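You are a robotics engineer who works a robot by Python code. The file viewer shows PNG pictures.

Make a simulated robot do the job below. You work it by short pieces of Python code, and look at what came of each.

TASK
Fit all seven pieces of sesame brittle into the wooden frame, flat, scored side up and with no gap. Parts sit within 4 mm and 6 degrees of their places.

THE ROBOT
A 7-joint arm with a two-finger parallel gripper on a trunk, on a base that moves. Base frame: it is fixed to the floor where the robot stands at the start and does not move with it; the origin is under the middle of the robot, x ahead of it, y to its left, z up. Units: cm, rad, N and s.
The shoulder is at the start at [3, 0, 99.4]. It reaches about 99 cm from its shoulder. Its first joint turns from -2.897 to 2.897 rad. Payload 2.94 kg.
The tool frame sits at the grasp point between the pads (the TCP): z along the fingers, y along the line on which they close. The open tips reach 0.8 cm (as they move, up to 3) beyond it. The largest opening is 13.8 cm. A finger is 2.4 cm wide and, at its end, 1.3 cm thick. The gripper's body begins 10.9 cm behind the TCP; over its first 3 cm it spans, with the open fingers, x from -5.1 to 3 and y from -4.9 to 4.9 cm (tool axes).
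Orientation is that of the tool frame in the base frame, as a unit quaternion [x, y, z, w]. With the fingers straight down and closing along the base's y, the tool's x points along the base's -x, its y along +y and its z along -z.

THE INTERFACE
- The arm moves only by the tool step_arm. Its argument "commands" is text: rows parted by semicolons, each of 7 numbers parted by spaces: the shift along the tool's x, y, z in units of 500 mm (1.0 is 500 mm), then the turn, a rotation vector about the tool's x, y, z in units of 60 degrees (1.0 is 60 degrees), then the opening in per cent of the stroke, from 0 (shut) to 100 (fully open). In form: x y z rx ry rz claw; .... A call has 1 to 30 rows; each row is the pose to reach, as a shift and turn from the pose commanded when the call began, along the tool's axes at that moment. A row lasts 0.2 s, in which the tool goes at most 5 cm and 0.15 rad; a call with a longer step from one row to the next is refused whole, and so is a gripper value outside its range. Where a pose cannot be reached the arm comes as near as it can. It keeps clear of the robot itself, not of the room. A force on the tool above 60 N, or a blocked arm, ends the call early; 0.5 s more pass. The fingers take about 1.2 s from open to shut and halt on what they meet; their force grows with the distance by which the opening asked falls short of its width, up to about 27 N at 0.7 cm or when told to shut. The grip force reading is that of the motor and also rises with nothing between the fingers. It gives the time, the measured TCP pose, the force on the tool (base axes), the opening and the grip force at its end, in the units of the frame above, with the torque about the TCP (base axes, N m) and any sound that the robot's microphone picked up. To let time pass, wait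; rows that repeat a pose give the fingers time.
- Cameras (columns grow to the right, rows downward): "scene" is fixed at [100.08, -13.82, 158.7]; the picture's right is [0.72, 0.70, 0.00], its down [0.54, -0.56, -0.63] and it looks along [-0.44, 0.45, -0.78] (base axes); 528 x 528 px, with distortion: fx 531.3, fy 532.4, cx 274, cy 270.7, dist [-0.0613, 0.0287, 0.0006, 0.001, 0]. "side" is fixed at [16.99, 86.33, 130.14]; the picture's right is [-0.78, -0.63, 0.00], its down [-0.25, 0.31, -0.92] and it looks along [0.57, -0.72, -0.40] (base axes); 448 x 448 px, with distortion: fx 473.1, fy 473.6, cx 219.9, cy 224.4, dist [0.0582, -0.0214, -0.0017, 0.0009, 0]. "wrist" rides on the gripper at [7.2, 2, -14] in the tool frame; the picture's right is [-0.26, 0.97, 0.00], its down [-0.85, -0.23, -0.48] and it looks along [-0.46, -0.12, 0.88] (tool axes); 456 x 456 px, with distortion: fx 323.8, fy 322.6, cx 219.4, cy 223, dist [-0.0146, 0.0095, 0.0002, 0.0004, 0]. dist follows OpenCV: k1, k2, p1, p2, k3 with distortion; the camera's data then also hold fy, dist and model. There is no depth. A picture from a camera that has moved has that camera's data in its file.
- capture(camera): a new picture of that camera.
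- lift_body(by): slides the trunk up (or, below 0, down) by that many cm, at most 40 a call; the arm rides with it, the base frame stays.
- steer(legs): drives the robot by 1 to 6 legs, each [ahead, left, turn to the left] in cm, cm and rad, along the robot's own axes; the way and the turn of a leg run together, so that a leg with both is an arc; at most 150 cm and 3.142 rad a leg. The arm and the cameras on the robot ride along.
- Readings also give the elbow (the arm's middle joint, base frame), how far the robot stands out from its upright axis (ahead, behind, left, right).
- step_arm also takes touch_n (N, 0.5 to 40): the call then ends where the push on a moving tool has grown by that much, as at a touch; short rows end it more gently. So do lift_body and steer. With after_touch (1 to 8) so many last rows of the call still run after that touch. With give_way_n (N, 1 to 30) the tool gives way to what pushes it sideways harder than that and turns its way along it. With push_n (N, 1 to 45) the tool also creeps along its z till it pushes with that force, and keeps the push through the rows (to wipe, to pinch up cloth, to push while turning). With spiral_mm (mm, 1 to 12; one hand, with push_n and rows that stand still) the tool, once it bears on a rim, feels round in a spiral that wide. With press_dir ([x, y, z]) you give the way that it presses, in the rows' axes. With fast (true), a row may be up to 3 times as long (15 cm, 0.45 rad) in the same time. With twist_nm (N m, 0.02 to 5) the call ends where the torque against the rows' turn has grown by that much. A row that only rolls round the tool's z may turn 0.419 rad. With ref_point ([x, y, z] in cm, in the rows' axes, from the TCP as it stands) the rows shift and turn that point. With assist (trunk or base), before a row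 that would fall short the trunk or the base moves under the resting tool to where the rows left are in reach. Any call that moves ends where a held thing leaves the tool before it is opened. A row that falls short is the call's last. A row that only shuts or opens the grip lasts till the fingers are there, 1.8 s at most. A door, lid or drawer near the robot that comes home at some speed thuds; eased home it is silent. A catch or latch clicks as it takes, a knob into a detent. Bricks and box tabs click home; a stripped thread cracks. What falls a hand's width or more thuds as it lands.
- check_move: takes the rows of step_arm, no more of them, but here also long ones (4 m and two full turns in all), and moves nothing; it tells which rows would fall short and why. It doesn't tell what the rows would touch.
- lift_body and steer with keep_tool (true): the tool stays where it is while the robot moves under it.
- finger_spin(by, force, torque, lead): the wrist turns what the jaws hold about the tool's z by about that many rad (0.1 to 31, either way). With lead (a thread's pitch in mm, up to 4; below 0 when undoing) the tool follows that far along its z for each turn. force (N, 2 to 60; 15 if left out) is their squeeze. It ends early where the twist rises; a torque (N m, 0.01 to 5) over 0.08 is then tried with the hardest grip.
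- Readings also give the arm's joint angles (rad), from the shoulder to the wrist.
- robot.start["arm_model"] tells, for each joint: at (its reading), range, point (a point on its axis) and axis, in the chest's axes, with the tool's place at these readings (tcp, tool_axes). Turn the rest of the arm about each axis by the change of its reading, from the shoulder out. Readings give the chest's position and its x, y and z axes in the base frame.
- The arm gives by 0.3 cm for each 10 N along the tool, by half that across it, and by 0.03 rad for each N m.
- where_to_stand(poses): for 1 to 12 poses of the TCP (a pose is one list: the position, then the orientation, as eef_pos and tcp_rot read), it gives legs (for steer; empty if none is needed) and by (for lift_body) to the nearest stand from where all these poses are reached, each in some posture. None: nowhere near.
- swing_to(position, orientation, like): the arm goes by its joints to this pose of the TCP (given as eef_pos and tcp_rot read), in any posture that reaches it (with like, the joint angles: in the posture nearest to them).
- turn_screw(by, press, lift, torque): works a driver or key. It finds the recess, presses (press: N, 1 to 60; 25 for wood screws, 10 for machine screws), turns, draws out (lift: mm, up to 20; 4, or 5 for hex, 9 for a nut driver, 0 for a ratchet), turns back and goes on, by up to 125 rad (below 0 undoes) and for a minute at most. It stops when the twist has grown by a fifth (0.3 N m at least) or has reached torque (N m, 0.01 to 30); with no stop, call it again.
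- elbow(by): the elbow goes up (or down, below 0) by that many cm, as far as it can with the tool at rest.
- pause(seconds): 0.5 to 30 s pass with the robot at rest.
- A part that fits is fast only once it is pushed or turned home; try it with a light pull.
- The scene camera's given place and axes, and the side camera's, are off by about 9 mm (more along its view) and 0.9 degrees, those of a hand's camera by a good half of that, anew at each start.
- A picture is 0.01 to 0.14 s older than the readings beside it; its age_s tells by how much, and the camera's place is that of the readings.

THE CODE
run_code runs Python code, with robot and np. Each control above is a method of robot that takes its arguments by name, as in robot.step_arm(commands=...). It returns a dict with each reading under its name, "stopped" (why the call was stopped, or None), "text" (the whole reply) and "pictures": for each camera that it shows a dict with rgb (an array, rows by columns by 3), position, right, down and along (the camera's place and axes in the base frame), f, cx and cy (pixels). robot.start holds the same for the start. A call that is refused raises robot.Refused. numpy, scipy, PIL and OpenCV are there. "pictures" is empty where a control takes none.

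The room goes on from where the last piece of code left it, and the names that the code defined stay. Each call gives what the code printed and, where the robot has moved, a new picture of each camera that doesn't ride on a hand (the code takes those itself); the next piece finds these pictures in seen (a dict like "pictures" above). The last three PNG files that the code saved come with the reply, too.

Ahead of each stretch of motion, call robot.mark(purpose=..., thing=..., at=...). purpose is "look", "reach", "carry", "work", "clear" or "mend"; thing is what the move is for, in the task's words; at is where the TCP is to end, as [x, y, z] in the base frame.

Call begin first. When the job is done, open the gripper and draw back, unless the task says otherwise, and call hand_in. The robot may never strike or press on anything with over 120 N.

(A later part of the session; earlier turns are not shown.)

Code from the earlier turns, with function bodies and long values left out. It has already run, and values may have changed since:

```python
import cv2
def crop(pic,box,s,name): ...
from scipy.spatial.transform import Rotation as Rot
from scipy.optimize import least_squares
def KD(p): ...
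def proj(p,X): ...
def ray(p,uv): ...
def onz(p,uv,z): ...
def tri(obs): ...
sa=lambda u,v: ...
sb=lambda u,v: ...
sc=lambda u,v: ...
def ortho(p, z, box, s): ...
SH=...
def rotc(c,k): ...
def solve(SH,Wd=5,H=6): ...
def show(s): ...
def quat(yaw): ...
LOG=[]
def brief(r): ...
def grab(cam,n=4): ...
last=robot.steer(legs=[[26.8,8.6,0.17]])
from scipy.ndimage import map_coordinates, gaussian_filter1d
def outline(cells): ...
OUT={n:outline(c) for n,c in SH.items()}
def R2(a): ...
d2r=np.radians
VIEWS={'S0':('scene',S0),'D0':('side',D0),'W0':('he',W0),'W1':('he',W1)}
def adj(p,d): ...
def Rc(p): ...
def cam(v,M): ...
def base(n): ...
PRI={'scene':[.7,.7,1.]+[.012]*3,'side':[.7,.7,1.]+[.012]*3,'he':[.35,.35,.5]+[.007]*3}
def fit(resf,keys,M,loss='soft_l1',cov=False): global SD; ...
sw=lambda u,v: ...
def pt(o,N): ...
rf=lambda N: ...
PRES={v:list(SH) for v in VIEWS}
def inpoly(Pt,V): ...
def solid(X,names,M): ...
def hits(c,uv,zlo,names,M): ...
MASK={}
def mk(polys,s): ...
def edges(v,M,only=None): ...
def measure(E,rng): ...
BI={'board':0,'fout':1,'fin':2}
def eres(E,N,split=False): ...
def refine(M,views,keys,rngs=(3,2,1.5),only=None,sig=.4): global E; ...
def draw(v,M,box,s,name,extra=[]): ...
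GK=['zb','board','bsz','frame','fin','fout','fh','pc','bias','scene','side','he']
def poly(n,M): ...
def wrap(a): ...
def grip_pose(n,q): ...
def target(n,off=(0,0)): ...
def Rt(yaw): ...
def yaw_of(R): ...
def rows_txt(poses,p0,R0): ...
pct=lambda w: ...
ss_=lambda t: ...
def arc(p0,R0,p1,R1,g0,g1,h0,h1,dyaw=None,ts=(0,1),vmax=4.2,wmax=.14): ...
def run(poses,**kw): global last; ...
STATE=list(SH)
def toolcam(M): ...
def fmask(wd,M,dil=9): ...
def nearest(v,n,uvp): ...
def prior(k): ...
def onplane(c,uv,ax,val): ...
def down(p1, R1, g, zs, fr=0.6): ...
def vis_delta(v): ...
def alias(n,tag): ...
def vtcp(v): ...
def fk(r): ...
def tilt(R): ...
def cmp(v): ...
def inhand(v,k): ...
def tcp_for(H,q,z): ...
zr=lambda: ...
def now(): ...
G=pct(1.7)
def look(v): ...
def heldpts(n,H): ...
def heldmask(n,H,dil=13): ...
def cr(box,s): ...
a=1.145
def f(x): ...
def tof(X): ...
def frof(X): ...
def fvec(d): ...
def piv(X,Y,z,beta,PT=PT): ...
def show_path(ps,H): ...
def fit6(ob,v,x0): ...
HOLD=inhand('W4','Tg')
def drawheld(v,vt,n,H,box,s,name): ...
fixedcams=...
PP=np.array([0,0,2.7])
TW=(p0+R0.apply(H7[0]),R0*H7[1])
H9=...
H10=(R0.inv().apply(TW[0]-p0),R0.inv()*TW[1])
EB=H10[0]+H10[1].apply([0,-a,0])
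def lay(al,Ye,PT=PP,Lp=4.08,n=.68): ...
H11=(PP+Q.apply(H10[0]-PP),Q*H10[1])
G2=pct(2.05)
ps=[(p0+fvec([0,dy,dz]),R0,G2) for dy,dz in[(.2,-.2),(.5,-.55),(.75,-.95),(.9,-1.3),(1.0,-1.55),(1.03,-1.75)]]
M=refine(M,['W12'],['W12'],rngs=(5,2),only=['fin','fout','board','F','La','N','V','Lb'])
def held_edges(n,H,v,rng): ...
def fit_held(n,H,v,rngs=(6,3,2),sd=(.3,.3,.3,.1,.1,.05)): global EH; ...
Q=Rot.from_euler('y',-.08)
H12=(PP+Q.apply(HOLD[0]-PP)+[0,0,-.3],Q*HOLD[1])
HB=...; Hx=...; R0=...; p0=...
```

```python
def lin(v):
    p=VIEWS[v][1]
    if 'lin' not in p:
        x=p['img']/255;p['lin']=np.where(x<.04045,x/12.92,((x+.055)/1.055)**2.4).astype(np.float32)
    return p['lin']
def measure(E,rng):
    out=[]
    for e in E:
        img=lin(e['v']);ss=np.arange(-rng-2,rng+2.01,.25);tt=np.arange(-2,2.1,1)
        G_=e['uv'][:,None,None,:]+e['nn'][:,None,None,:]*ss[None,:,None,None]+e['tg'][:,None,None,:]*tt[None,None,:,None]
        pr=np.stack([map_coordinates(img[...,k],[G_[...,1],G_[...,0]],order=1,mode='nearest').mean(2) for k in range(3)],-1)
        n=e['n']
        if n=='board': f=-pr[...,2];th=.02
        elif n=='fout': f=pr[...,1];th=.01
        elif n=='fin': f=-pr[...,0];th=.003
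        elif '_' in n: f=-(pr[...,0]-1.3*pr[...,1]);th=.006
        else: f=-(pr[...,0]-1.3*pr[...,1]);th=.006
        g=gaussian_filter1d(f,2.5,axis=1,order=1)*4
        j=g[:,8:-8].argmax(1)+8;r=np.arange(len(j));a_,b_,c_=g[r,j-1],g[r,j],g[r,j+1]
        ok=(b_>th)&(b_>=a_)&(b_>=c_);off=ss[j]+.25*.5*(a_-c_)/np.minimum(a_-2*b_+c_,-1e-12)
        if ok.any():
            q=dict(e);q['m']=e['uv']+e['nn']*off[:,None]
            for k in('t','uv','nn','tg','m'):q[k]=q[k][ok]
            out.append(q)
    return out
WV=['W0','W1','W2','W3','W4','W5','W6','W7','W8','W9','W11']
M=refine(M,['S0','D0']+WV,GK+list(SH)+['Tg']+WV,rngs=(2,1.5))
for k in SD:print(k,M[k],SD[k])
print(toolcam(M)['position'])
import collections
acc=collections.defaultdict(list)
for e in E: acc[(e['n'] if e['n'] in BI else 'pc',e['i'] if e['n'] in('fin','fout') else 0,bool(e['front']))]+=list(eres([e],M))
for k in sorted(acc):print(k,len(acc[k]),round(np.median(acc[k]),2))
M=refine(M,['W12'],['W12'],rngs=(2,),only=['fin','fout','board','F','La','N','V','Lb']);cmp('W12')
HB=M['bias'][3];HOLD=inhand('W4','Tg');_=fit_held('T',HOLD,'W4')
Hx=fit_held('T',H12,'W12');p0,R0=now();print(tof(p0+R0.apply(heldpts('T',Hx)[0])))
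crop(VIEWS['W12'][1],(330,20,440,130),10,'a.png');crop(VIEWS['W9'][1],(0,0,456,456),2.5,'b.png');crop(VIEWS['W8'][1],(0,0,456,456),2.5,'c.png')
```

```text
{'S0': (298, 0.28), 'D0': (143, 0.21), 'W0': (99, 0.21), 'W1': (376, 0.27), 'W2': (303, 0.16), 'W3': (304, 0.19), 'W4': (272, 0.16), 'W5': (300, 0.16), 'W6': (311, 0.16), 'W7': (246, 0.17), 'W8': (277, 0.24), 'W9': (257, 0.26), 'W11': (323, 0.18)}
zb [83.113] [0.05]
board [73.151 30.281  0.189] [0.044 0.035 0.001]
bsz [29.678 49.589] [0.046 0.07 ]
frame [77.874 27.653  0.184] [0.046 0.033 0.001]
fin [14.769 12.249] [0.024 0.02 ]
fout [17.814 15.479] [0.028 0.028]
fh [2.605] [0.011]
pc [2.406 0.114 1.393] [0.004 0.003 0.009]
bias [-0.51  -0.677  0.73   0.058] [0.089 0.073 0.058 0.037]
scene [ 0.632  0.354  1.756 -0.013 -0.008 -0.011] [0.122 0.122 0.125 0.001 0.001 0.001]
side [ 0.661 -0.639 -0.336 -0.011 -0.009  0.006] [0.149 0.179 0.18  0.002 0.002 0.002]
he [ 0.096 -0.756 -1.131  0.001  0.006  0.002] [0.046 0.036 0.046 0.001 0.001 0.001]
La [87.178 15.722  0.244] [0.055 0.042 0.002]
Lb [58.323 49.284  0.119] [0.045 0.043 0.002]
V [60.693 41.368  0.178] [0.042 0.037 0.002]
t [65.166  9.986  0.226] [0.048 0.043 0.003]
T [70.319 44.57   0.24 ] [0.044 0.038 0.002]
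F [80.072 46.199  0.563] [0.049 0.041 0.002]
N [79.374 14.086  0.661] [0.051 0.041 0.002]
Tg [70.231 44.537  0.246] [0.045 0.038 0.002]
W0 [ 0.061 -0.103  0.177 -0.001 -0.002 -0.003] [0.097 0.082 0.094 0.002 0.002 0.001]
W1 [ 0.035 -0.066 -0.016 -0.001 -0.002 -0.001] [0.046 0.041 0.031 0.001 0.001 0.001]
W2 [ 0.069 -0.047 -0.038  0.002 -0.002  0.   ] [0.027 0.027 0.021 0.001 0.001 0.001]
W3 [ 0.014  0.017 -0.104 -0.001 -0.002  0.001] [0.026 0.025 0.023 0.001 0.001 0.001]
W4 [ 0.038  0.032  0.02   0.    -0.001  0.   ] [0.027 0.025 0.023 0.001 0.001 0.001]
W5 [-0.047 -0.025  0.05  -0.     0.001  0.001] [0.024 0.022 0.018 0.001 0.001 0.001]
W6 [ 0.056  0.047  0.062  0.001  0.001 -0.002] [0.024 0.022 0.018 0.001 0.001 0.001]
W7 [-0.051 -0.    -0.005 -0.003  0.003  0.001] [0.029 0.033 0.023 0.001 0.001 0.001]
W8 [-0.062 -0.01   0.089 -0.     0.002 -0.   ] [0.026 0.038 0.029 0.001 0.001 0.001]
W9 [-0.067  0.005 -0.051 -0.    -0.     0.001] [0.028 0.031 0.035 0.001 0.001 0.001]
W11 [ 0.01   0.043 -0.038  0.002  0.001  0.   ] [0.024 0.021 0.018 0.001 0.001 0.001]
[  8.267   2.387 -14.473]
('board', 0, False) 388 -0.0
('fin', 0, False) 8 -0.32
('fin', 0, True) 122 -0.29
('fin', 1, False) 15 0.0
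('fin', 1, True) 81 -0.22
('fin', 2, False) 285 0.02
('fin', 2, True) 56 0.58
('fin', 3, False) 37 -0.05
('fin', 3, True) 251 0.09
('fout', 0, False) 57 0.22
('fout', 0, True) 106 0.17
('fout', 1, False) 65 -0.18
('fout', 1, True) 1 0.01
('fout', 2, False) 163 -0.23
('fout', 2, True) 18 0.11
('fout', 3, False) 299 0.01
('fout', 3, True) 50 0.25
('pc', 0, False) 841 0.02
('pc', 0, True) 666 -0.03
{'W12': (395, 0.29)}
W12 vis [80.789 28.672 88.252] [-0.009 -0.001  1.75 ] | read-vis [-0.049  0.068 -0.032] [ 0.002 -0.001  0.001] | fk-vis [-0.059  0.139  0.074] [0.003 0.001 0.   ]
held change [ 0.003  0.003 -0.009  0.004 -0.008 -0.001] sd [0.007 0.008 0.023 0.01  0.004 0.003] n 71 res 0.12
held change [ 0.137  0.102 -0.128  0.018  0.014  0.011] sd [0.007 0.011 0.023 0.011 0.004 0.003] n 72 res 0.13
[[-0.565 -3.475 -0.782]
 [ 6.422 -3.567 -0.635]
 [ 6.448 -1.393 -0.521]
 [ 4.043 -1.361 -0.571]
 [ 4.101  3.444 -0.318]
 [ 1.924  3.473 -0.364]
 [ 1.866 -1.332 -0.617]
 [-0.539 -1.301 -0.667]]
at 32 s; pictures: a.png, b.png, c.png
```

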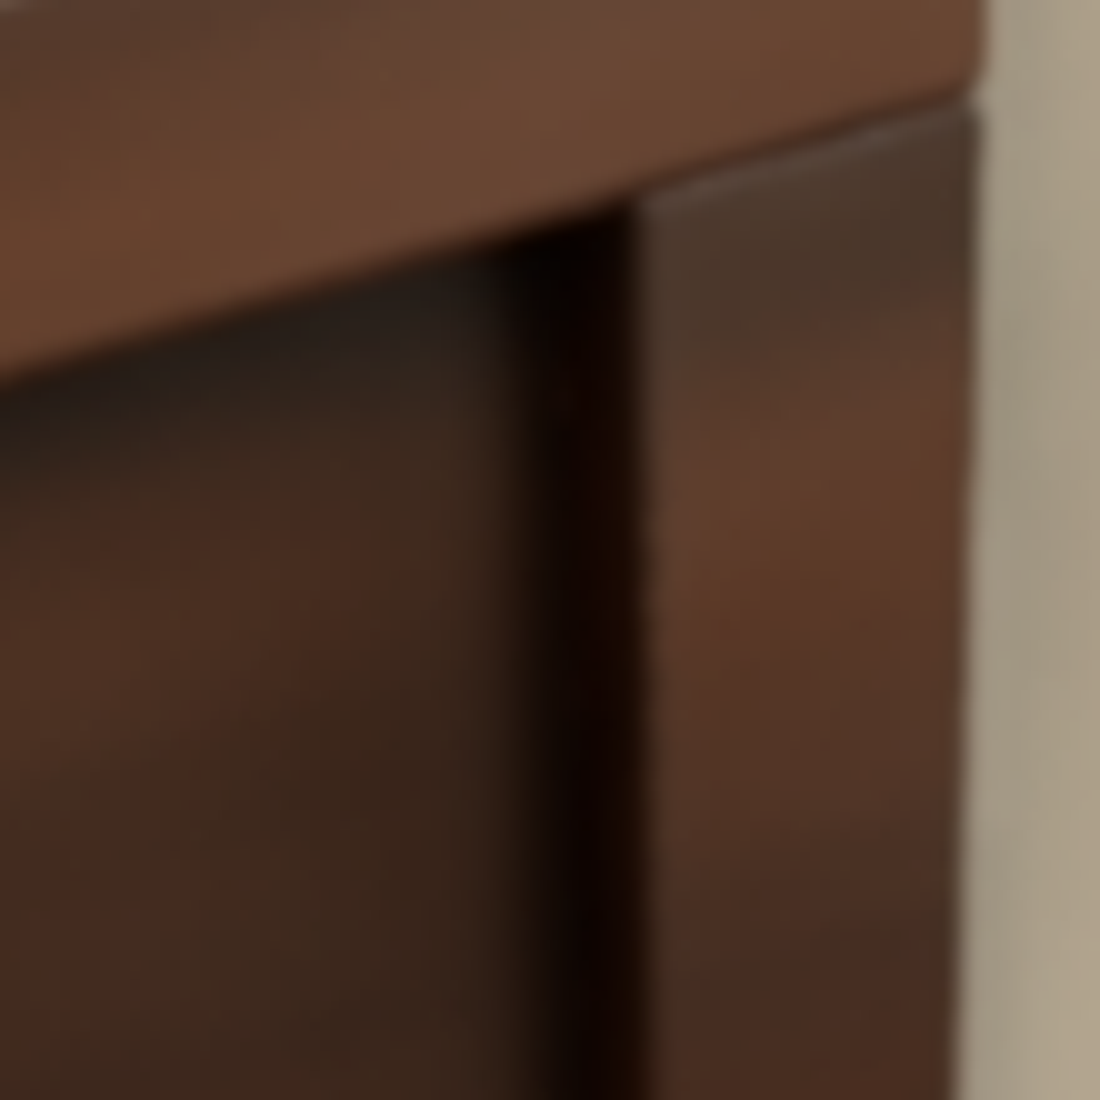

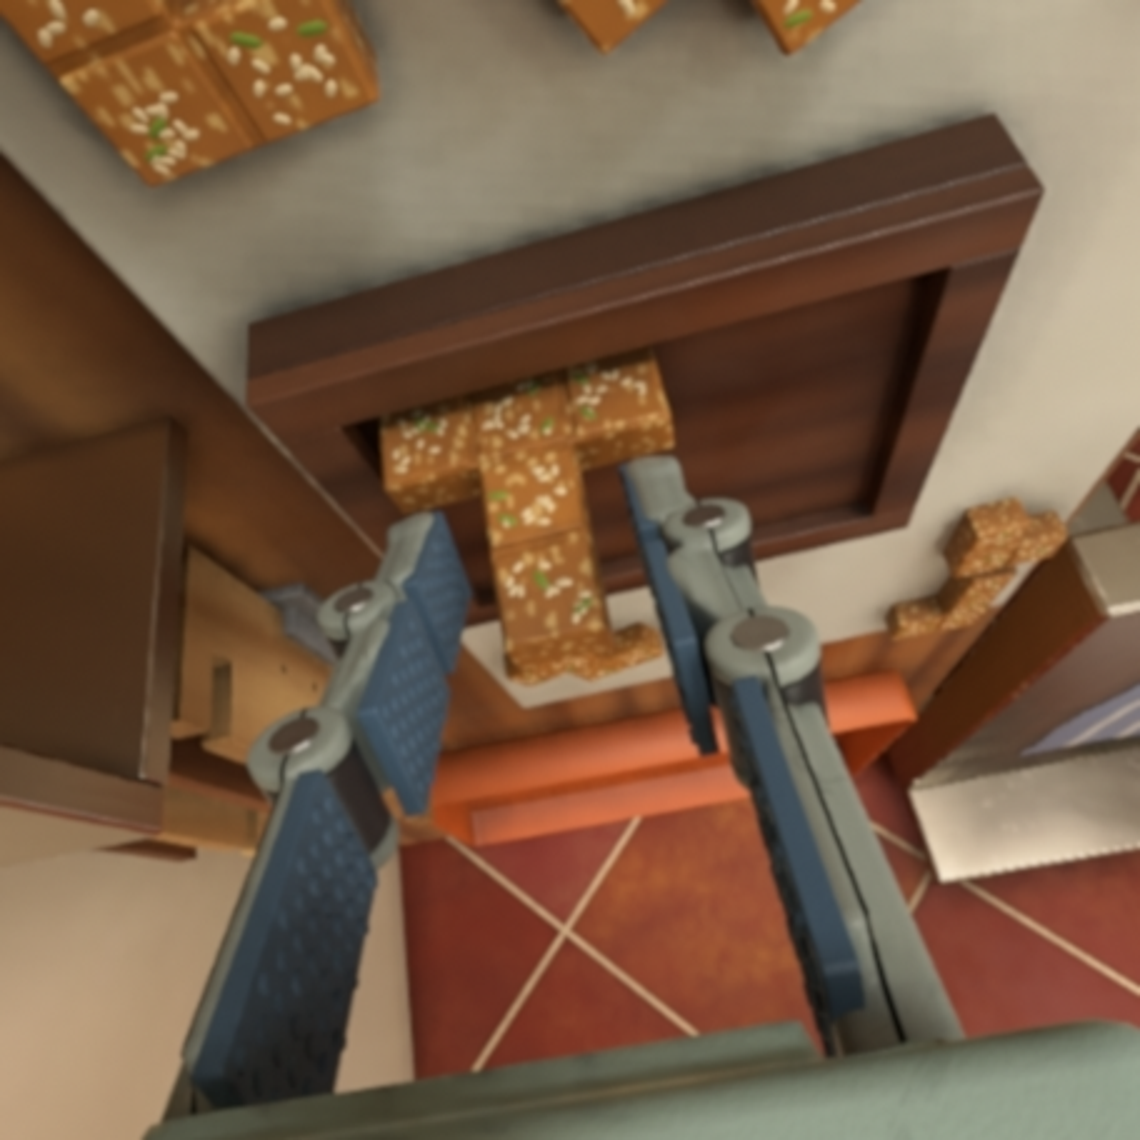

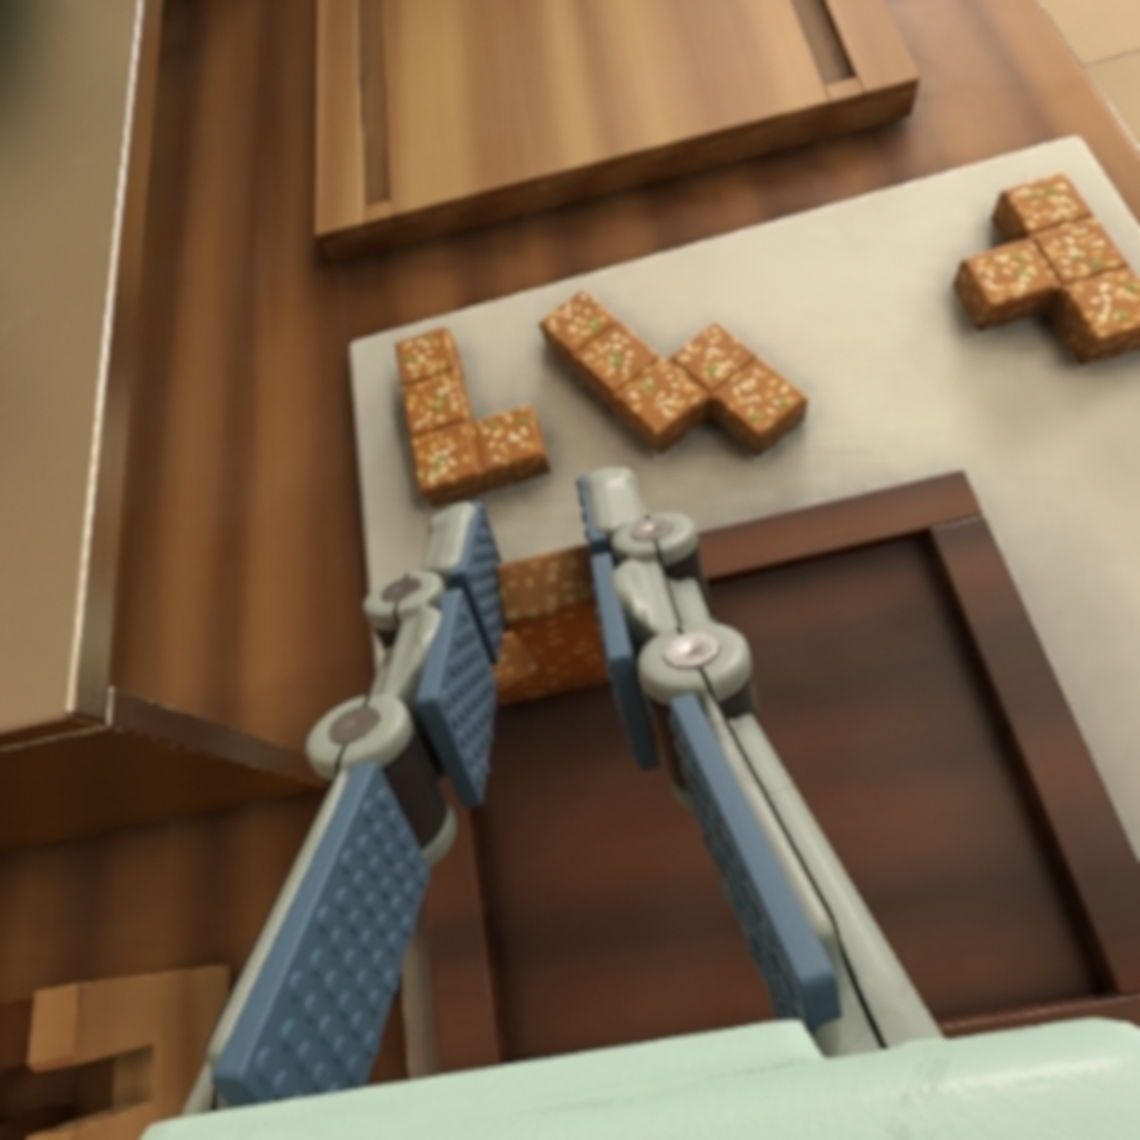

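```python
def measure(E,rng):
    out=[]
    for e in E:
        img=VIEWS[e['v']][1]['img'];ss=np.arange(-rng-2,rng+2.01,.25);tt=np.arange(-2,2.1,1)
        G_=e['uv'][:,None,None,:]+e['nn'][:,None,None,:]*ss[None,:,None,None]+e['tg'][:,None,None,:]*tt[None,None,:,None]
        pr=np.stack([map_coordinates(img[...,k],[G_[...,1],G_[...,0]],order=1,mode='nearest').mean(2) for k in range(3)],-1)
        n=e['n']
        if n=='board': f=-pr[...,2];th=8
        elif n=='fout': f=pr.mean(-1);th=6
        elif n=='fin': f=-pr.mean(-1);th=2
        else: f=pr[...,2]-pr[...,0]*(.8 if '_' not in n else 1);th=5
        g=gaussian_filter1d(f,2.5,axis=1,order=1)*4
        j=g[:,8:-8].argmax(1)+8;r=np.arange(len(j));a_,b_,c_=g[r,j-1],g[r,j],g[r,j+1]
        ok=(b_>th)&(b_>=a_)&(b_>=c_);off=ss[j]+.25*.5*(a_-c_)/np.minimum(a_-2*b_+c_,-1e-9)
        if ok.any():
            q=dict(e);q['m']=e['uv']+e['nn']*off[:,None]
            for k in('t','uv','nn','tg','m'):q[k]=q[k][ok]
            out.append(q)
    return out
M['ch']=np.array([.1,.3,.05,.12])   # chamfers: board, frame outside, rim inside, piece
def eres(E,N,split=False):
    pl={n:poly(n,N) for n in {e['n'] for e in E}};R=[]
    for v in dict.fromkeys(e['v'] for e in E):
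        Ev=[e for e in E if e['v']==v];X=[];c=cam(v,N)
        for e in Ev:
            V,z0,z1=pl[e['n']];A_,B_=V[e['i']],V[(e['i']+1)%len(V)];k=BI.get(e['n'],3)
            x=np.empty((len(e['t']),4));x[:,:2]=A_+(B_-A_)*e['t'][:,None];x[:,2]=z1 if e['l'] else z0;x[:,3]=N['bias'][k]
            if e['l']:
                if 'u' not in e:
                    t=(B_-A_)/np.linalg.norm(B_-A_);e['no']=np.array([t[1],-t[0]]);sl=(A_-c['position'][:2])@e['no']/(c['position'][2]-z1)
                    e['u']=.5 if sl<0 else float(sl>1)
                x[:,:2]-=e['no']*N['ch'][k]*e['u'];x[:,2]-=N['ch'][k]*(1-e['u'])
            X.append(x)
        X=np.vstack(X)
        R.append(((proj(c,X[:,:3])-np.vstack([e['m'] for e in Ev]))*np.vstack([e['nn'] for e in Ev])).sum(1)+X[:,3])
    return R if split else np.concatenate(R)
M['pc']=np.array([2.4,.05,1.35]);M['bias']=np.zeros(4);M['fin']=np.array([14.55,12.12]);PRI['bias']=[.08]*4
M=refine(M,['S0','D0']+WV,GK+['ch']+list(SH)+['Tg']+WV,rngs=(2.5,1.5))
for k in SD:print(k,M[k],SD[k])
print(toolcam(M)['position'])
acc=collections.defaultdict(list)
for e in E: acc[(e['n'] if e['n'] in BI else 'pc',e['i'] if e['n'] in('fin','fout') else 0,bool(e['front']))]+=list(eres([e],M))
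for k in sorted(acc):print(k,len(acc[k]),round(np.median(acc[k]),2))
M=refine(M,['W12'],['W12'],rngs=(2,),only=['fin','fout','board','F','La','N','V','Lb']);cmp('W12')
def heldpts(n,H):
    vv,i=OUT[n];V=vv*M['pc'][0]+i*M['pc'][1]
    return [H[1].apply(np.c_[V,np.full(len(V),z)])+H[0] for z in(0,M['pc'][2]-M['ch'][3])]
HB=M['bias'][3];HOLD=inhand('W4','Tg');print(HOLD[0]);_=fit_held('T',HOLD,'W4')
Hx=fit_held('T',H12,'W12');p0,R0=now();print(tof(p0+R0.apply(heldpts('T',Hx)[0])))
```

```text
{'S0': (308, 0.18), 'D0': (149, 0.26), 'W0': (114, 0.28), 'W1': (388, 0.21), 'W2': (265, 0.14), 'W3': (291, 0.18), 'W4': (250, 0.15), 'W5': (313, 0.18), 'W6': (324, 0.17), 'W7': (276, 0.15), 'W8': (273, 0.16), 'W9': (261, 0.21), 'W11': (315, 0.16)}
zb [83.125] [0.049]
board [73.233 30.338  0.189] [0.045 0.036 0.001]
bsz [29.923 49.9  ] [0.055 0.078]
frame [77.968 27.649  0.184] [0.046 0.033 0.001]
fin [14.619 12.11 ] [0.026 0.021]
fout [17.55  15.109] [0.028 0.029]
fh [2.598] [0.011]
pc [2.398 0.065 1.34 ] [0.004 0.003 0.036]
bias [-0.055 -0.077  0.299 -0.129] [0.065 0.055 0.046 0.032]
scene [ 0.648  0.408  1.578 -0.013 -0.008 -0.011] [0.123 0.113 0.125 0.001 0.001 0.001]
side [-0.    -0.629 -1.207 -0.009 -0.002  0.   ] [0.139 0.166 0.17  0.001 0.002 0.001]
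he [ 0.003 -0.718 -1.08   0.001  0.007  0.001] [0.046 0.036 0.045 0.001 0.001 0.001]
ch [ 0.218 -0.118  0.011  0.078] [0.031 0.011 0.016 0.037]
La [87.316 15.746  0.244] [0.055 0.042 0.002]
Lb [58.382 49.359  0.12 ] [0.045 0.043 0.002]
V [60.763 41.438  0.181] [0.042 0.037 0.002]
t [65.274  9.994  0.22 ] [0.048 0.043 0.003]
T [70.425 44.679  0.242] [0.044 0.038 0.002]
F [80.144 46.321  0.561] [0.05  0.042 0.002]
N [79.497 14.116  0.661] [0.05  0.04  0.002]
Tg [70.33  44.644  0.249] [0.044 0.038 0.002]
W0 [ 0.021 -0.128  0.167 -0.001 -0.001 -0.001] [0.097 0.081 0.095 0.001 0.002 0.001]
W1 [ 0.027 -0.024 -0.049 -0.001 -0.    -0.001] [0.046 0.041 0.031 0.001 0.001 0.001]
W2 [ 0.027 -0.053 -0.031  0.001  0.    -0.   ] [0.028 0.029 0.021 0.001 0.001 0.001]
W3 [-0.016  0.035 -0.089 -0.    -0.     0.   ] [0.027 0.026 0.023 0.001 0.001 0.001]
W4 [ 0.022  0.038  0.032 -0.     0.001 -0.   ] [0.028 0.027 0.023 0.001 0.001 0.001]
W5 [-0.04  -0.06   0.027 -0.001  0.     0.001] [0.023 0.022 0.018 0.001 0.001 0.001]
W6 [ 0.064  0.     0.048  0.    -0.001 -0.002] [0.023 0.022 0.018 0.001 0.001 0.001]
W7 [-0.028  0.031 -0.021 -0.001  0.    -0.   ] [0.028 0.033 0.023 0.001 0.001 0.001]
W8 [-0.045  0.014  0.086  0.     0.001 -0.   ] [0.025 0.038 0.029 0.001 0.001 0.001]
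W9 [-0.031  0.038  0.006  0.    -0.001  0.001] [0.027 0.031 0.035 0.001 0.001 0.001]
W11 [ 0.018 -0.021 -0.037  0.001  0.     0.001] [0.023 0.022 0.018 0.001 0.001 0.001]
[  8.236   2.283 -14.446]
('board', 0, False) 258 0.02
('fin', 0, False) 8 -0.37
('fin', 0, True) 122 -0.19
('fin', 1, False) 15 -0.05
('fin', 1, True) 92 -0.35
('fin', 2, False) 283 0.02
('fin', 2, True) 55 0.29
('fin', 3, False) 36 -0.07
('fin', 3, True) 250 0.08
('fout', 0, False) 56 0.08
('fout', 0, True) 127 0.05
('fout', 1, False) 74 -0.34
('fout', 2, False) 160 -0.13
('fout', 2, True) 18 0.11
('fout', 3, False) 296 0.06
('fout', 3, True) 48 0.03
('pc', 0, False) 854 -0.0
('pc', 0, True) 775 -0.0
{'W12': (433, 0.28)}
W12 vis [80.794 28.658 88.234] [-0.008 -0.001  1.751] | read-vis [-0.054  0.082 -0.014] [ 0.002 -0.001 -0.   ] | fk-vis [-0.063  0.153  0.092] [ 0.003  0.001 -0.001]
[ 2.76  -0.015  3.498]
held change [-0.013 -0.006  0.042  0.016  0.002  0.004] sd [0.007 0.007 0.021 0.01  0.004 0.003] n 68 res 0.12
held change [ 0.147  0.032 -0.322  0.001  0.023  0.005] sd [0.007 0.01  0.022 0.011 0.004 0.003] n 64 res 0.1
[[-0.611 -3.547 -0.522]
 [ 6.451 -3.596 -0.495]
 [ 6.466 -1.332 -0.395]
 [ 4.068 -1.315 -0.404]
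 [ 4.101  3.476 -0.192]
 [ 1.834  3.491 -0.2  ]
 [ 1.802 -1.299 -0.412]
 [-0.596 -1.282 -0.421]]
at 32 s; pictures: none, as the robot has not moved
```

```python
from scipy.ndimage import gaussian_filter
TS=16
def tgrid(n):
    vv,i=OUT[n];V=vv*2.4+i*.3;lo,hi=V.min(0),V.max(0)
    X,Y=np.meshgrid(np.arange(lo[0],hi[0],1/TS),np.arange(lo[1],hi[1],1/TS),indexing='ij')
    Pp=np.c_[X.ravel(),Y.ravel()];return Pp,inpoly(Pp,V).reshape(X.shape)
TG={n:tgrid(n) for n in SH}
HT=1.36
def tsample(n,v,c,o,R,blur,valid=None,ht=None):
    Pp,m=TG[n];uv=proj(c,o+R.apply(np.c_[Pp,np.full(len(Pp),HT if ht is None else ht)]))
    img=VIEWS[v][1]['img'];H=img.shape[0]
    if valid is None:
        ok=((uv>1)&(uv<H-2)).all(1)
        if VIEWS[v][0]=='he':
            fm=fmask(VIEWS[v][1]['r']['grip_width'],M,5)|VIEWS[v][1].get('occ',False);ix=np.clip(uv,0,H-1).astype(int);ok&=~fm[ix[:,1],ix[:,0]]
        valid=m&ok.reshape(m.shape)
    g=np.log(map_coordinates(img[...,1],[uv[:,1],uv[:,0]],order=1,mode='nearest')+8).reshape(m.shape);w_=valid.astype(float)
    sm=lambda s:gaussian_filter(g*w_,s)/(gaussian_filter(w_,s)+1e-6)
    return sm(blur)-sm(max(4,blur*2.5)),valid
TEX={}
def wpose(k): q=M[k];return np.r_[q[:2],poly(k,M)[1]],Rot.from_euler('z',q[2])
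def tfit(n,v,c,pose,free=(0,1,5),blurs=(3,1.5,.8),quiet=False):
    tv,tk=TEX[n];x=np.zeros(6);free=list(free);cen=np.r_[TG[n][0][TG[n][1].ravel()].mean(0),HT];C=pose[0]+pose[1].apply(cen)
    def mv(x): R=Rot.from_rotvec(x[3:])*pose[1];return C+x[:3]-R.apply(cen),R
    for bl in blurs:
        A_,va=tsample(n,tv,cam(tv,M),*wpose(tk),bl);_,vb=tsample(n,v,c,*mv(x),bl);ok=va&vb
        A_,_=tsample(n,tv,cam(tv,M),*wpose(tk),bl,ok);A_=A_[ok]/A_[ok].std()
        def f(y):
            z=x.copy();z[free]=y-1;B_=tsample(n,v,c,*mv(z),bl,ok)[0][ok];return B_/B_.std()-A_
        s=least_squares(f,x[free]+1,diff_step=1e-3,loss='soft_l1',max_nfev=20);x[free]=s.x-1
    if not quiet:print(n,v,'tex change',x,'ncc',round(1-np.mean(s.fun**2)/2,3),'seen',round(ok.sum()/TG[n][1].sum(),2))
    return mv(x)
TEX['T']=('W3','T')
for v,k in(('W2','T'),('W4','Tg'),('W1','T'),('S0','T')): tfit('T',v,cam(v,M),wpose(k))
_=tfit('T','W4',toolcam(M),HOLD,range(6))
Hx=tfit('T','W12',toolcam(M),Hx,range(6));p0,R0=now();print(tof(p0+R0.apply(heldpts('T',Hx)[0])))
Ha=tfit('T','W10',toolcam(M),H10,range(6));pv,Rv=vtcp('W10');print(tof(pv+Rv.apply(heldpts('T',Ha)[0])))
Q=Rot.from_euler('y',d2r(25));Hb=tfit('T','W11',toolcam(M),(PP+Q.apply(Ha[0]-PP)+[.25,0,0],Q*Ha[1]),range(6));pv,Rv=vtcp('W11');print(tof(pv+Rv.apply(heldpts('T',Hb)[0])))
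def pivot(A_,B_):
    Q=(B_[1]*A_[1].inv());Qm=Q.as_matrix();tt=B_[0]-Qm@A_[0];ii=[0,2];print('turn',np.degrees(Q.as_rotvec()),'pivot',np.linalg.solve(np.eye(2)-Qm[np.ix_(ii,ii)],tt[ii]))
pivot(Ha,Hb);pivot(Hb,Hx)
```

```text
T W2 tex change [-0.001 -0.009  0.     0.     0.     0.   ] ncc 0.987 seen 1.0
T W4 tex change [ 0.006  0.004  0.     0.     0.    -0.002] ncc 0.978 seen 0.94
T W1 tex change [-0.019 -0.018  0.     0.     0.    -0.002] ncc 0.883 seen 0.9
T S0 tex change [ 0.016 -0.02   0.     0.     0.    -0.003] ncc 0.767 seen 1.0
T W4 tex change [-0.001 -0.006 -0.004  0.001 -0.     0.002] ncc 0.978 seen 0.94
T W12 tex change [-0.041 -0.032  0.112 -0.006 -0.007 -0.001] ncc 0.978 seen 0.94
[[-0.586 -3.501 -0.629]
 [ 6.476 -3.542 -0.645]
 [ 6.49  -1.278 -0.529]
 [ 4.092 -1.264 -0.524]
 [ 4.121  3.525 -0.28 ]
 [ 1.854  3.538 -0.275]
 [ 1.825 -1.251 -0.519]
 [-0.572 -1.237 -0.514]]
T W10 tex change [ 0.114 -0.005 -0.151 -0.001  0.006  0.012] ncc 0.764 seen 0.96
[[-0.463 -4.1   -0.687]
 [ 6.599 -4.086 -0.691]
 [ 6.6   -4.068  1.576]
 [ 4.203 -4.073  1.577]
 [ 4.205 -4.035  6.372]
 [ 1.939 -4.039  6.374]
 [ 1.936 -4.077  1.578]
 [-0.462 -4.082  1.58 ]]
T W11 tex change [-0.222 -0.     0.101 -0.004 -0.089 -0.001] ncc 0.957 seen 0.96
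[[-0.533 -3.674 -0.725]
 [ 6.529 -3.716 -0.718]
 [ 6.539 -1.828  0.537]
 [ 4.141 -1.814  0.535]
 [ 4.162  2.179  3.19 ]
 [ 1.895  2.192  3.188]
 [ 1.874 -1.801  0.532]
 [-0.523 -1.787  0.53 ]]
turn [-0.232 19.928 -0.126] pivot [-0.133  2.574]
turn [ 0.248 30.972 -0.071] pivot [-0.368  2.625]
at 32 s; pictures: none, as the robot has not moved
```

```python
M['fd']=np.array([.69]);zf=lambda:zr()-M['fd'][0]
OFF={'T':(.02,-.1),'La':(.08,0),'N':(.12,.1),'t':(.1,.1),'V':(-.14,-.1),'F':(0,-.06),'Lb':(0,0)}
def run(poses,off=np.zeros(6),**kw):
    global last
    p0,R0=now();p0=p0-off[:3];R0=Rot.from_rotvec(-off[3:])*R0
    last=robot.step_arm(commands=rows_txt(poses,p0,R0),**kw);LOG.append((poses[-1],last))
    print('rows',len(poses),'stop',last['stopped'],'t',last['time'],'pos',last['eef_pos'],'F',last['wrist_force'],last.get('mean force'),'Tq',last['torque'],'w',last['grip_width'],last['grasp_force'])
    ex=[l for l in last['text'].split('\n') if l.split(':')[0] not in robot.start and not l.startswith(('joints allow','stopped','mean force'))]
    if ex:print(ex)
    return last
def verr():
    p,R=now();t=LOG[-1][0];return np.r_[p-t[0],(R*t[1].inv()).as_rotvec()]
NV=[12]
def see(n=None,H=None):
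    NV[0]+=1;v='W%d'%NV[0];look(v)
    if n:MASK[v]|=heldmask(n,H)
    global M
    PRI[v]=[.1]*3+[.002]*3
    M=refine(M,[v],[v],rngs=(5,2,1.5));print(v,'tcp',now()[0],tilt(now()[1]),'err',verr(),'fit',M[v]);return v
def report(n,H):
    p0,R0=now();o=p0+R0.apply(H[0]);R=R0*H[1];q=target(n);cen=np.r_[TG[n][0][TG[n][1].ravel()].mean(0),0]
    d=tof(o+R.apply(cen))[0]-tof(np.r_[q[:2]+R2(q[2])@cen[:2],zf()])[0]
    rv=(Rot.from_euler('z',-M['frame'][2])*R*Rot.from_euler('z',M['frame'][2]-q[2])).as_rotvec()
    print(n,'offset from nominal',d,'want',OFF[n],'turn',rv);return d,rv
STATE.remove('T_0');HOLD=Hx
p1,R1=tcp_for(HOLD,target('T',(.02,-.16)),zf()+.08)
p0,R0=now();rv=(R0.inv()*R1).as_rotvec()
ps=[(p0+(p1-p0)*u+[0,0,dz],R0*Rot.from_rotvec(rv*min(1,u*2)),G2) for u,dz in[(.08,.2),(.3,.25),(.6,.15),(.8,.08),(.92,.02),(.97,0),(1,0)]]
robot.mark(purpose='carry',thing='large T-shaped piece of sesame brittle',at=[float(q) for q in p1])
run(ps,off=np.array([-.1,.05,.23,-.009,-.001,-.004]))
v=see('T',HOLD);HOLD=tfit('T',v,toolcam(M),HOLD,range(6));report('T',HOLD)
draw(v,M,(0,0,456,456),2.4,'c.png')
```

```text
rows 7 stop None t 33.2 pos [81.75, 26.59, 88.02] F [-0.3, 0.3, -0.1] None Tq [-0.03, -0.04, -0.02] w 2.34 8.4
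{'W13': (280, 0.21)}
W13 tcp [81.722 26.602 88.067] [-0.062 -0.014  1.759] err [-0.144  0.198  0.013 -0.004 -0.002  0.002] fit [ 0.04   0.076  0.047  0.001  0.    -0.001]
T W13 tex change [-0.003 -0.001 -0.02  -0.002  0.005 -0.001] ncc 0.979 seen 0.94
T offset from nominal [-0.081  0.046  0.12 ] want (0.02, -0.1) turn [-0.009  0.001  0.003]
at 33 s; pictures: scene, side, c.png
```

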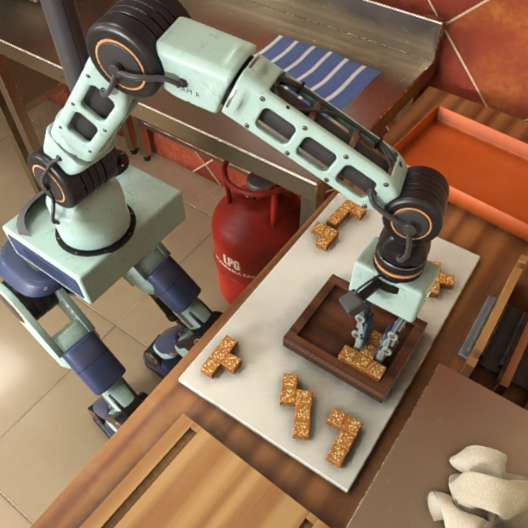

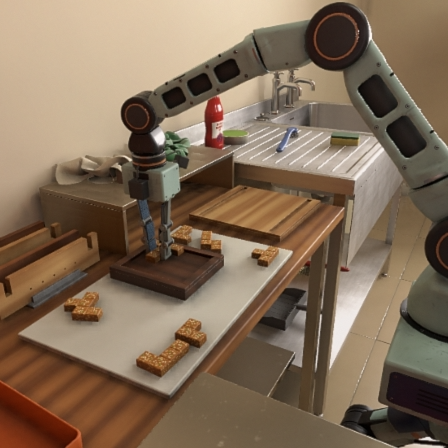

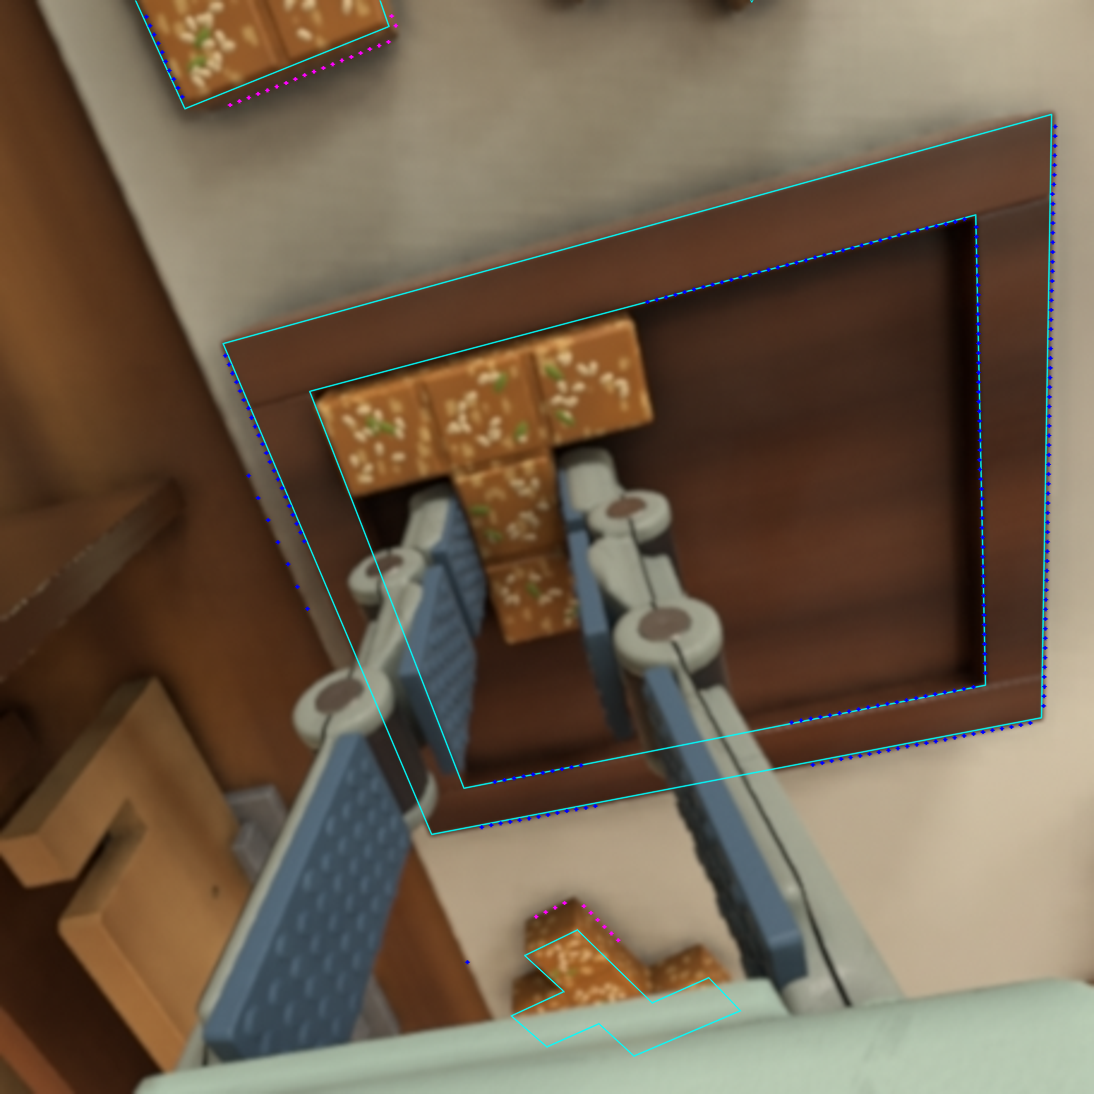

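```python
CMD=[]
def run(poses,off=np.zeros(6),**kw):
    global last
    p0,R0=now();p0=p0-off[:3];R0=Rot.from_rotvec(-off[3:])*R0;prev=last
    last=robot.step_arm(commands=rows_txt(poses,p0,R0),**kw);LOG.append((poses[-1],last))
    CMD.append(dict(rel=[(R0.inv().apply(p-p0),R0.inv()*R) for p,R,g in poses],prev=prev,r=last,kw=kw))
    print('rows',len(poses),'stop',last['stopped'],'t',last['time'],'pos',last['eef_pos'],'F',last['wrist_force'],last.get('mean force'),'Tq',last['torque'],'w',last['grip_width'],last['grasp_force'],'q',last['joint angles'])
    ex=[l for l in last['text'].split('\n') if l.split(':')[0] not in robot.start and not l.startswith(('joints allow','stopped','mean force'))]
    if ex:print(ex)
    return last
print(last['joint angles'])
p1,R1=tcp_for(HOLD,target('T',(.02,-.14)),zf()+.03);p0,R0=now()
run([((p0+p1)/2,R0,G2),(p1,R0,G2)])
v=see('T',HOLD);HOLD=tfit('T',v,toolcam(M),HOLD,range(6));report('T',HOLD)
draw(v,M,(100,80,330,300),5,'c.png')
```

```text
[0.005, 0.581, 0.213, 1.461, -0.195, 1.126, -1.328]
rows 2 stop None t 33.8 pos [81.9, 26.58, 88.05] F [0.1, 3.0, 2.6] None Tq [0.07, 0.03, -0.07] w 2.34 8.8 q [0.01, 0.585, 0.213, 1.456, -0.194, 1.126, -1.333]
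{'W14': (282, 0.23)}
W14 tcp [81.871 26.487 88.035] [-0.059 -0.012  1.759] err [ 0.01   0.075  0.043  0.003  0.002 -0.   ] fit [-0.025 -0.01   0.108  0.001 -0.001 -0.001]
T W14 tex change [-0.  0. -0. -0. -0. -0.] ncc 0.978 seen 0.94
T offset from nominal [ 0.041 -0.085  0.083] want (0.02, -0.1) turn [-0.006  0.003  0.003]
at 34 s; pictures: scene, side, c.png
```

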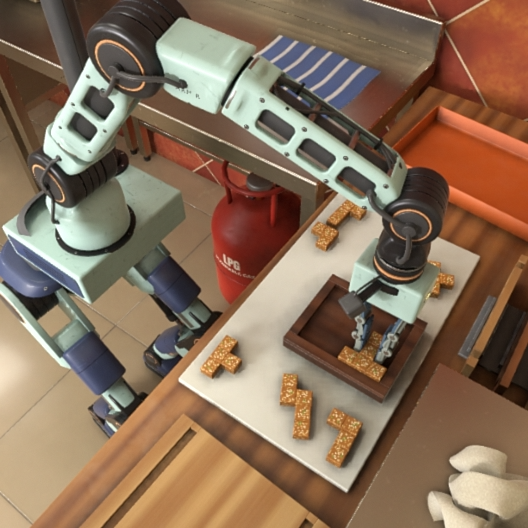

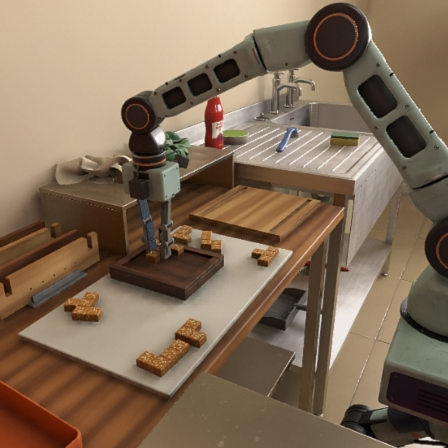

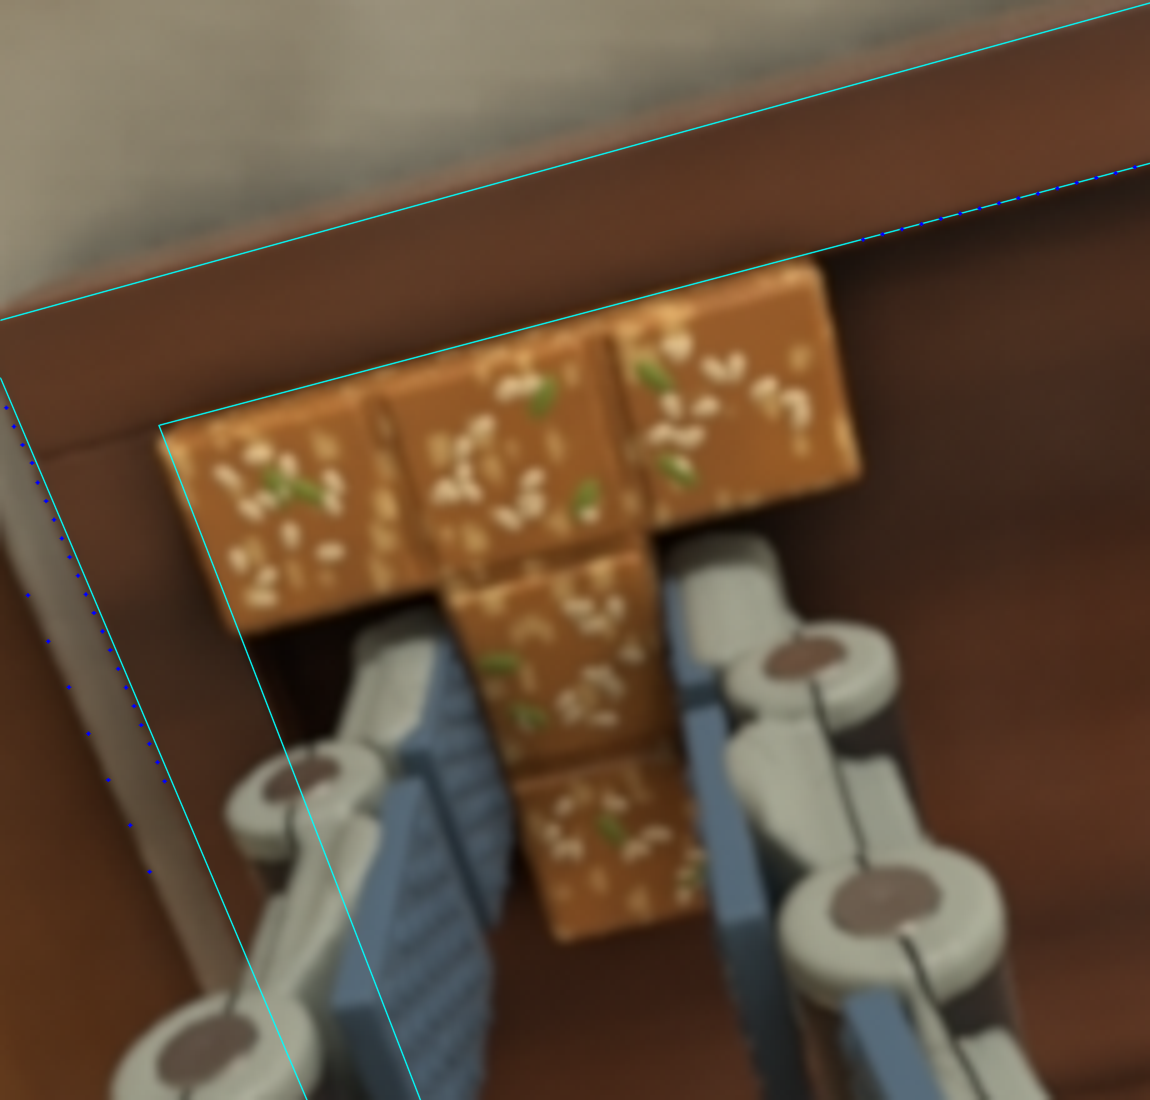

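```python
def placed(n,H):
    p0,R0=now();o=p0+R0.apply(H[0]);x=(R0*H[1]).apply([1,0,0]);M[n+'_']=np.r_[o[:2],np.arctan2(x[1],x[0])];STATE.append(n+'_')
def foff(n):
    q=target(n);cen=TG[n][0][TG[n][1].ravel()].mean(0);p=M[n+'_']
    return np.r_[(p[:2]+R2(p[2])@cen-q[:2]-R2(q[2])@cen)@R2(M['frame'][2]),wrap(p[2]-q[2])]
def relocate(k,v,store=True):
    n=base(k);o,R=tfit(n,v,cam(v,M),wpose(k));old=M[k];M[k]=np.r_[o[:2],R.as_rotvec()[2]]
    if '_' in k:print('  ',k,'offset',foff(n))
    if not store:M[k]=old
placed('T',HOLD)
p0,R0=now();xy,yw=grip_pose('La',M['La'])
robot.mark(purpose='clear',thing='large T-shaped piece of sesame brittle',at=[float(p0[0]),float(p0[1]),float(p0[2]+2)])
run([(p0,R0,pct(3.2)),(p0+[0,0,.6],R0,pct(3.2)),(p0+[0,0,2.],R0,pct(3.2))])
v=see();relocate('T_',v)
robot.mark(purpose='reach',thing='first L-shaped piece of sesame brittle',at=[float(xy[0]),float(xy[1]),86.35])
p0,R0=now()
run(arc(p0,R0,np.r_[xy,88.6],Rt(yw),pct(3.2),pct(6.2),3,4))
v=see();print(v);relocate('T_',v,False)
M=refine(M,[v],[v,'La'],rngs=(2,));print(M['La'])
draw(v,M,(0,0,456,456),2.4,'c.png')
```

```text
rows 3 stop None t 35.1 pos [81.86, 26.32, 90.07] F [0.2, 0.8, 0.5] None Tq [0.01, -0.02, -0.01] w 3.17 0.1 q [0.016, 0.564, 0.218, 1.433, -0.187, 1.169, -1.342]
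{'W15': (330, 0.24)}
W15 tcp [81.844 26.289 89.99 ] [-0.057 -0.013  1.757] err [-0.027 -0.198 -0.045  0.002 -0.001 -0.001] fit [-0.117  0.028  0.094 -0.001  0.    -0.001]
T W15 tex change [-0.005  0.01   0.     0.     0.    -0.003] ncc 0.987 seen 1.0
   T_ offset [ 0.037 -0.075 -0.   ]
rows 6 stop None t 36.7 pos [86.04, 15.57, 88.64] F [0.7, 0.5, -0.1] None Tq [-0.01, 0.01, -0.03] w 6.14 0.0 q [0.239, 0.641, 0.218, 1.342, -0.14, 1.176, -1.651]
{'W16': (351, 0.35)}
W16 tcp [86.126 15.487 88.595] [-0.002  0.003  1.816] err [-0.026  0.031 -0.005 -0.002  0.003  0.002] fit [ 0.035 -0.017  0.034  0.001  0.002 -0.002]
W16
T W16 tex change [-0.011  0.04   0.     0.     0.     0.   ] ncc 0.948 seen 0.6
   T_ offset [ 0.034 -0.034 -0.   ]
{'W16': (355, 0.32)}
[87.321 15.713  0.246]
at 37 s; pictures: scene, side, c.png
```

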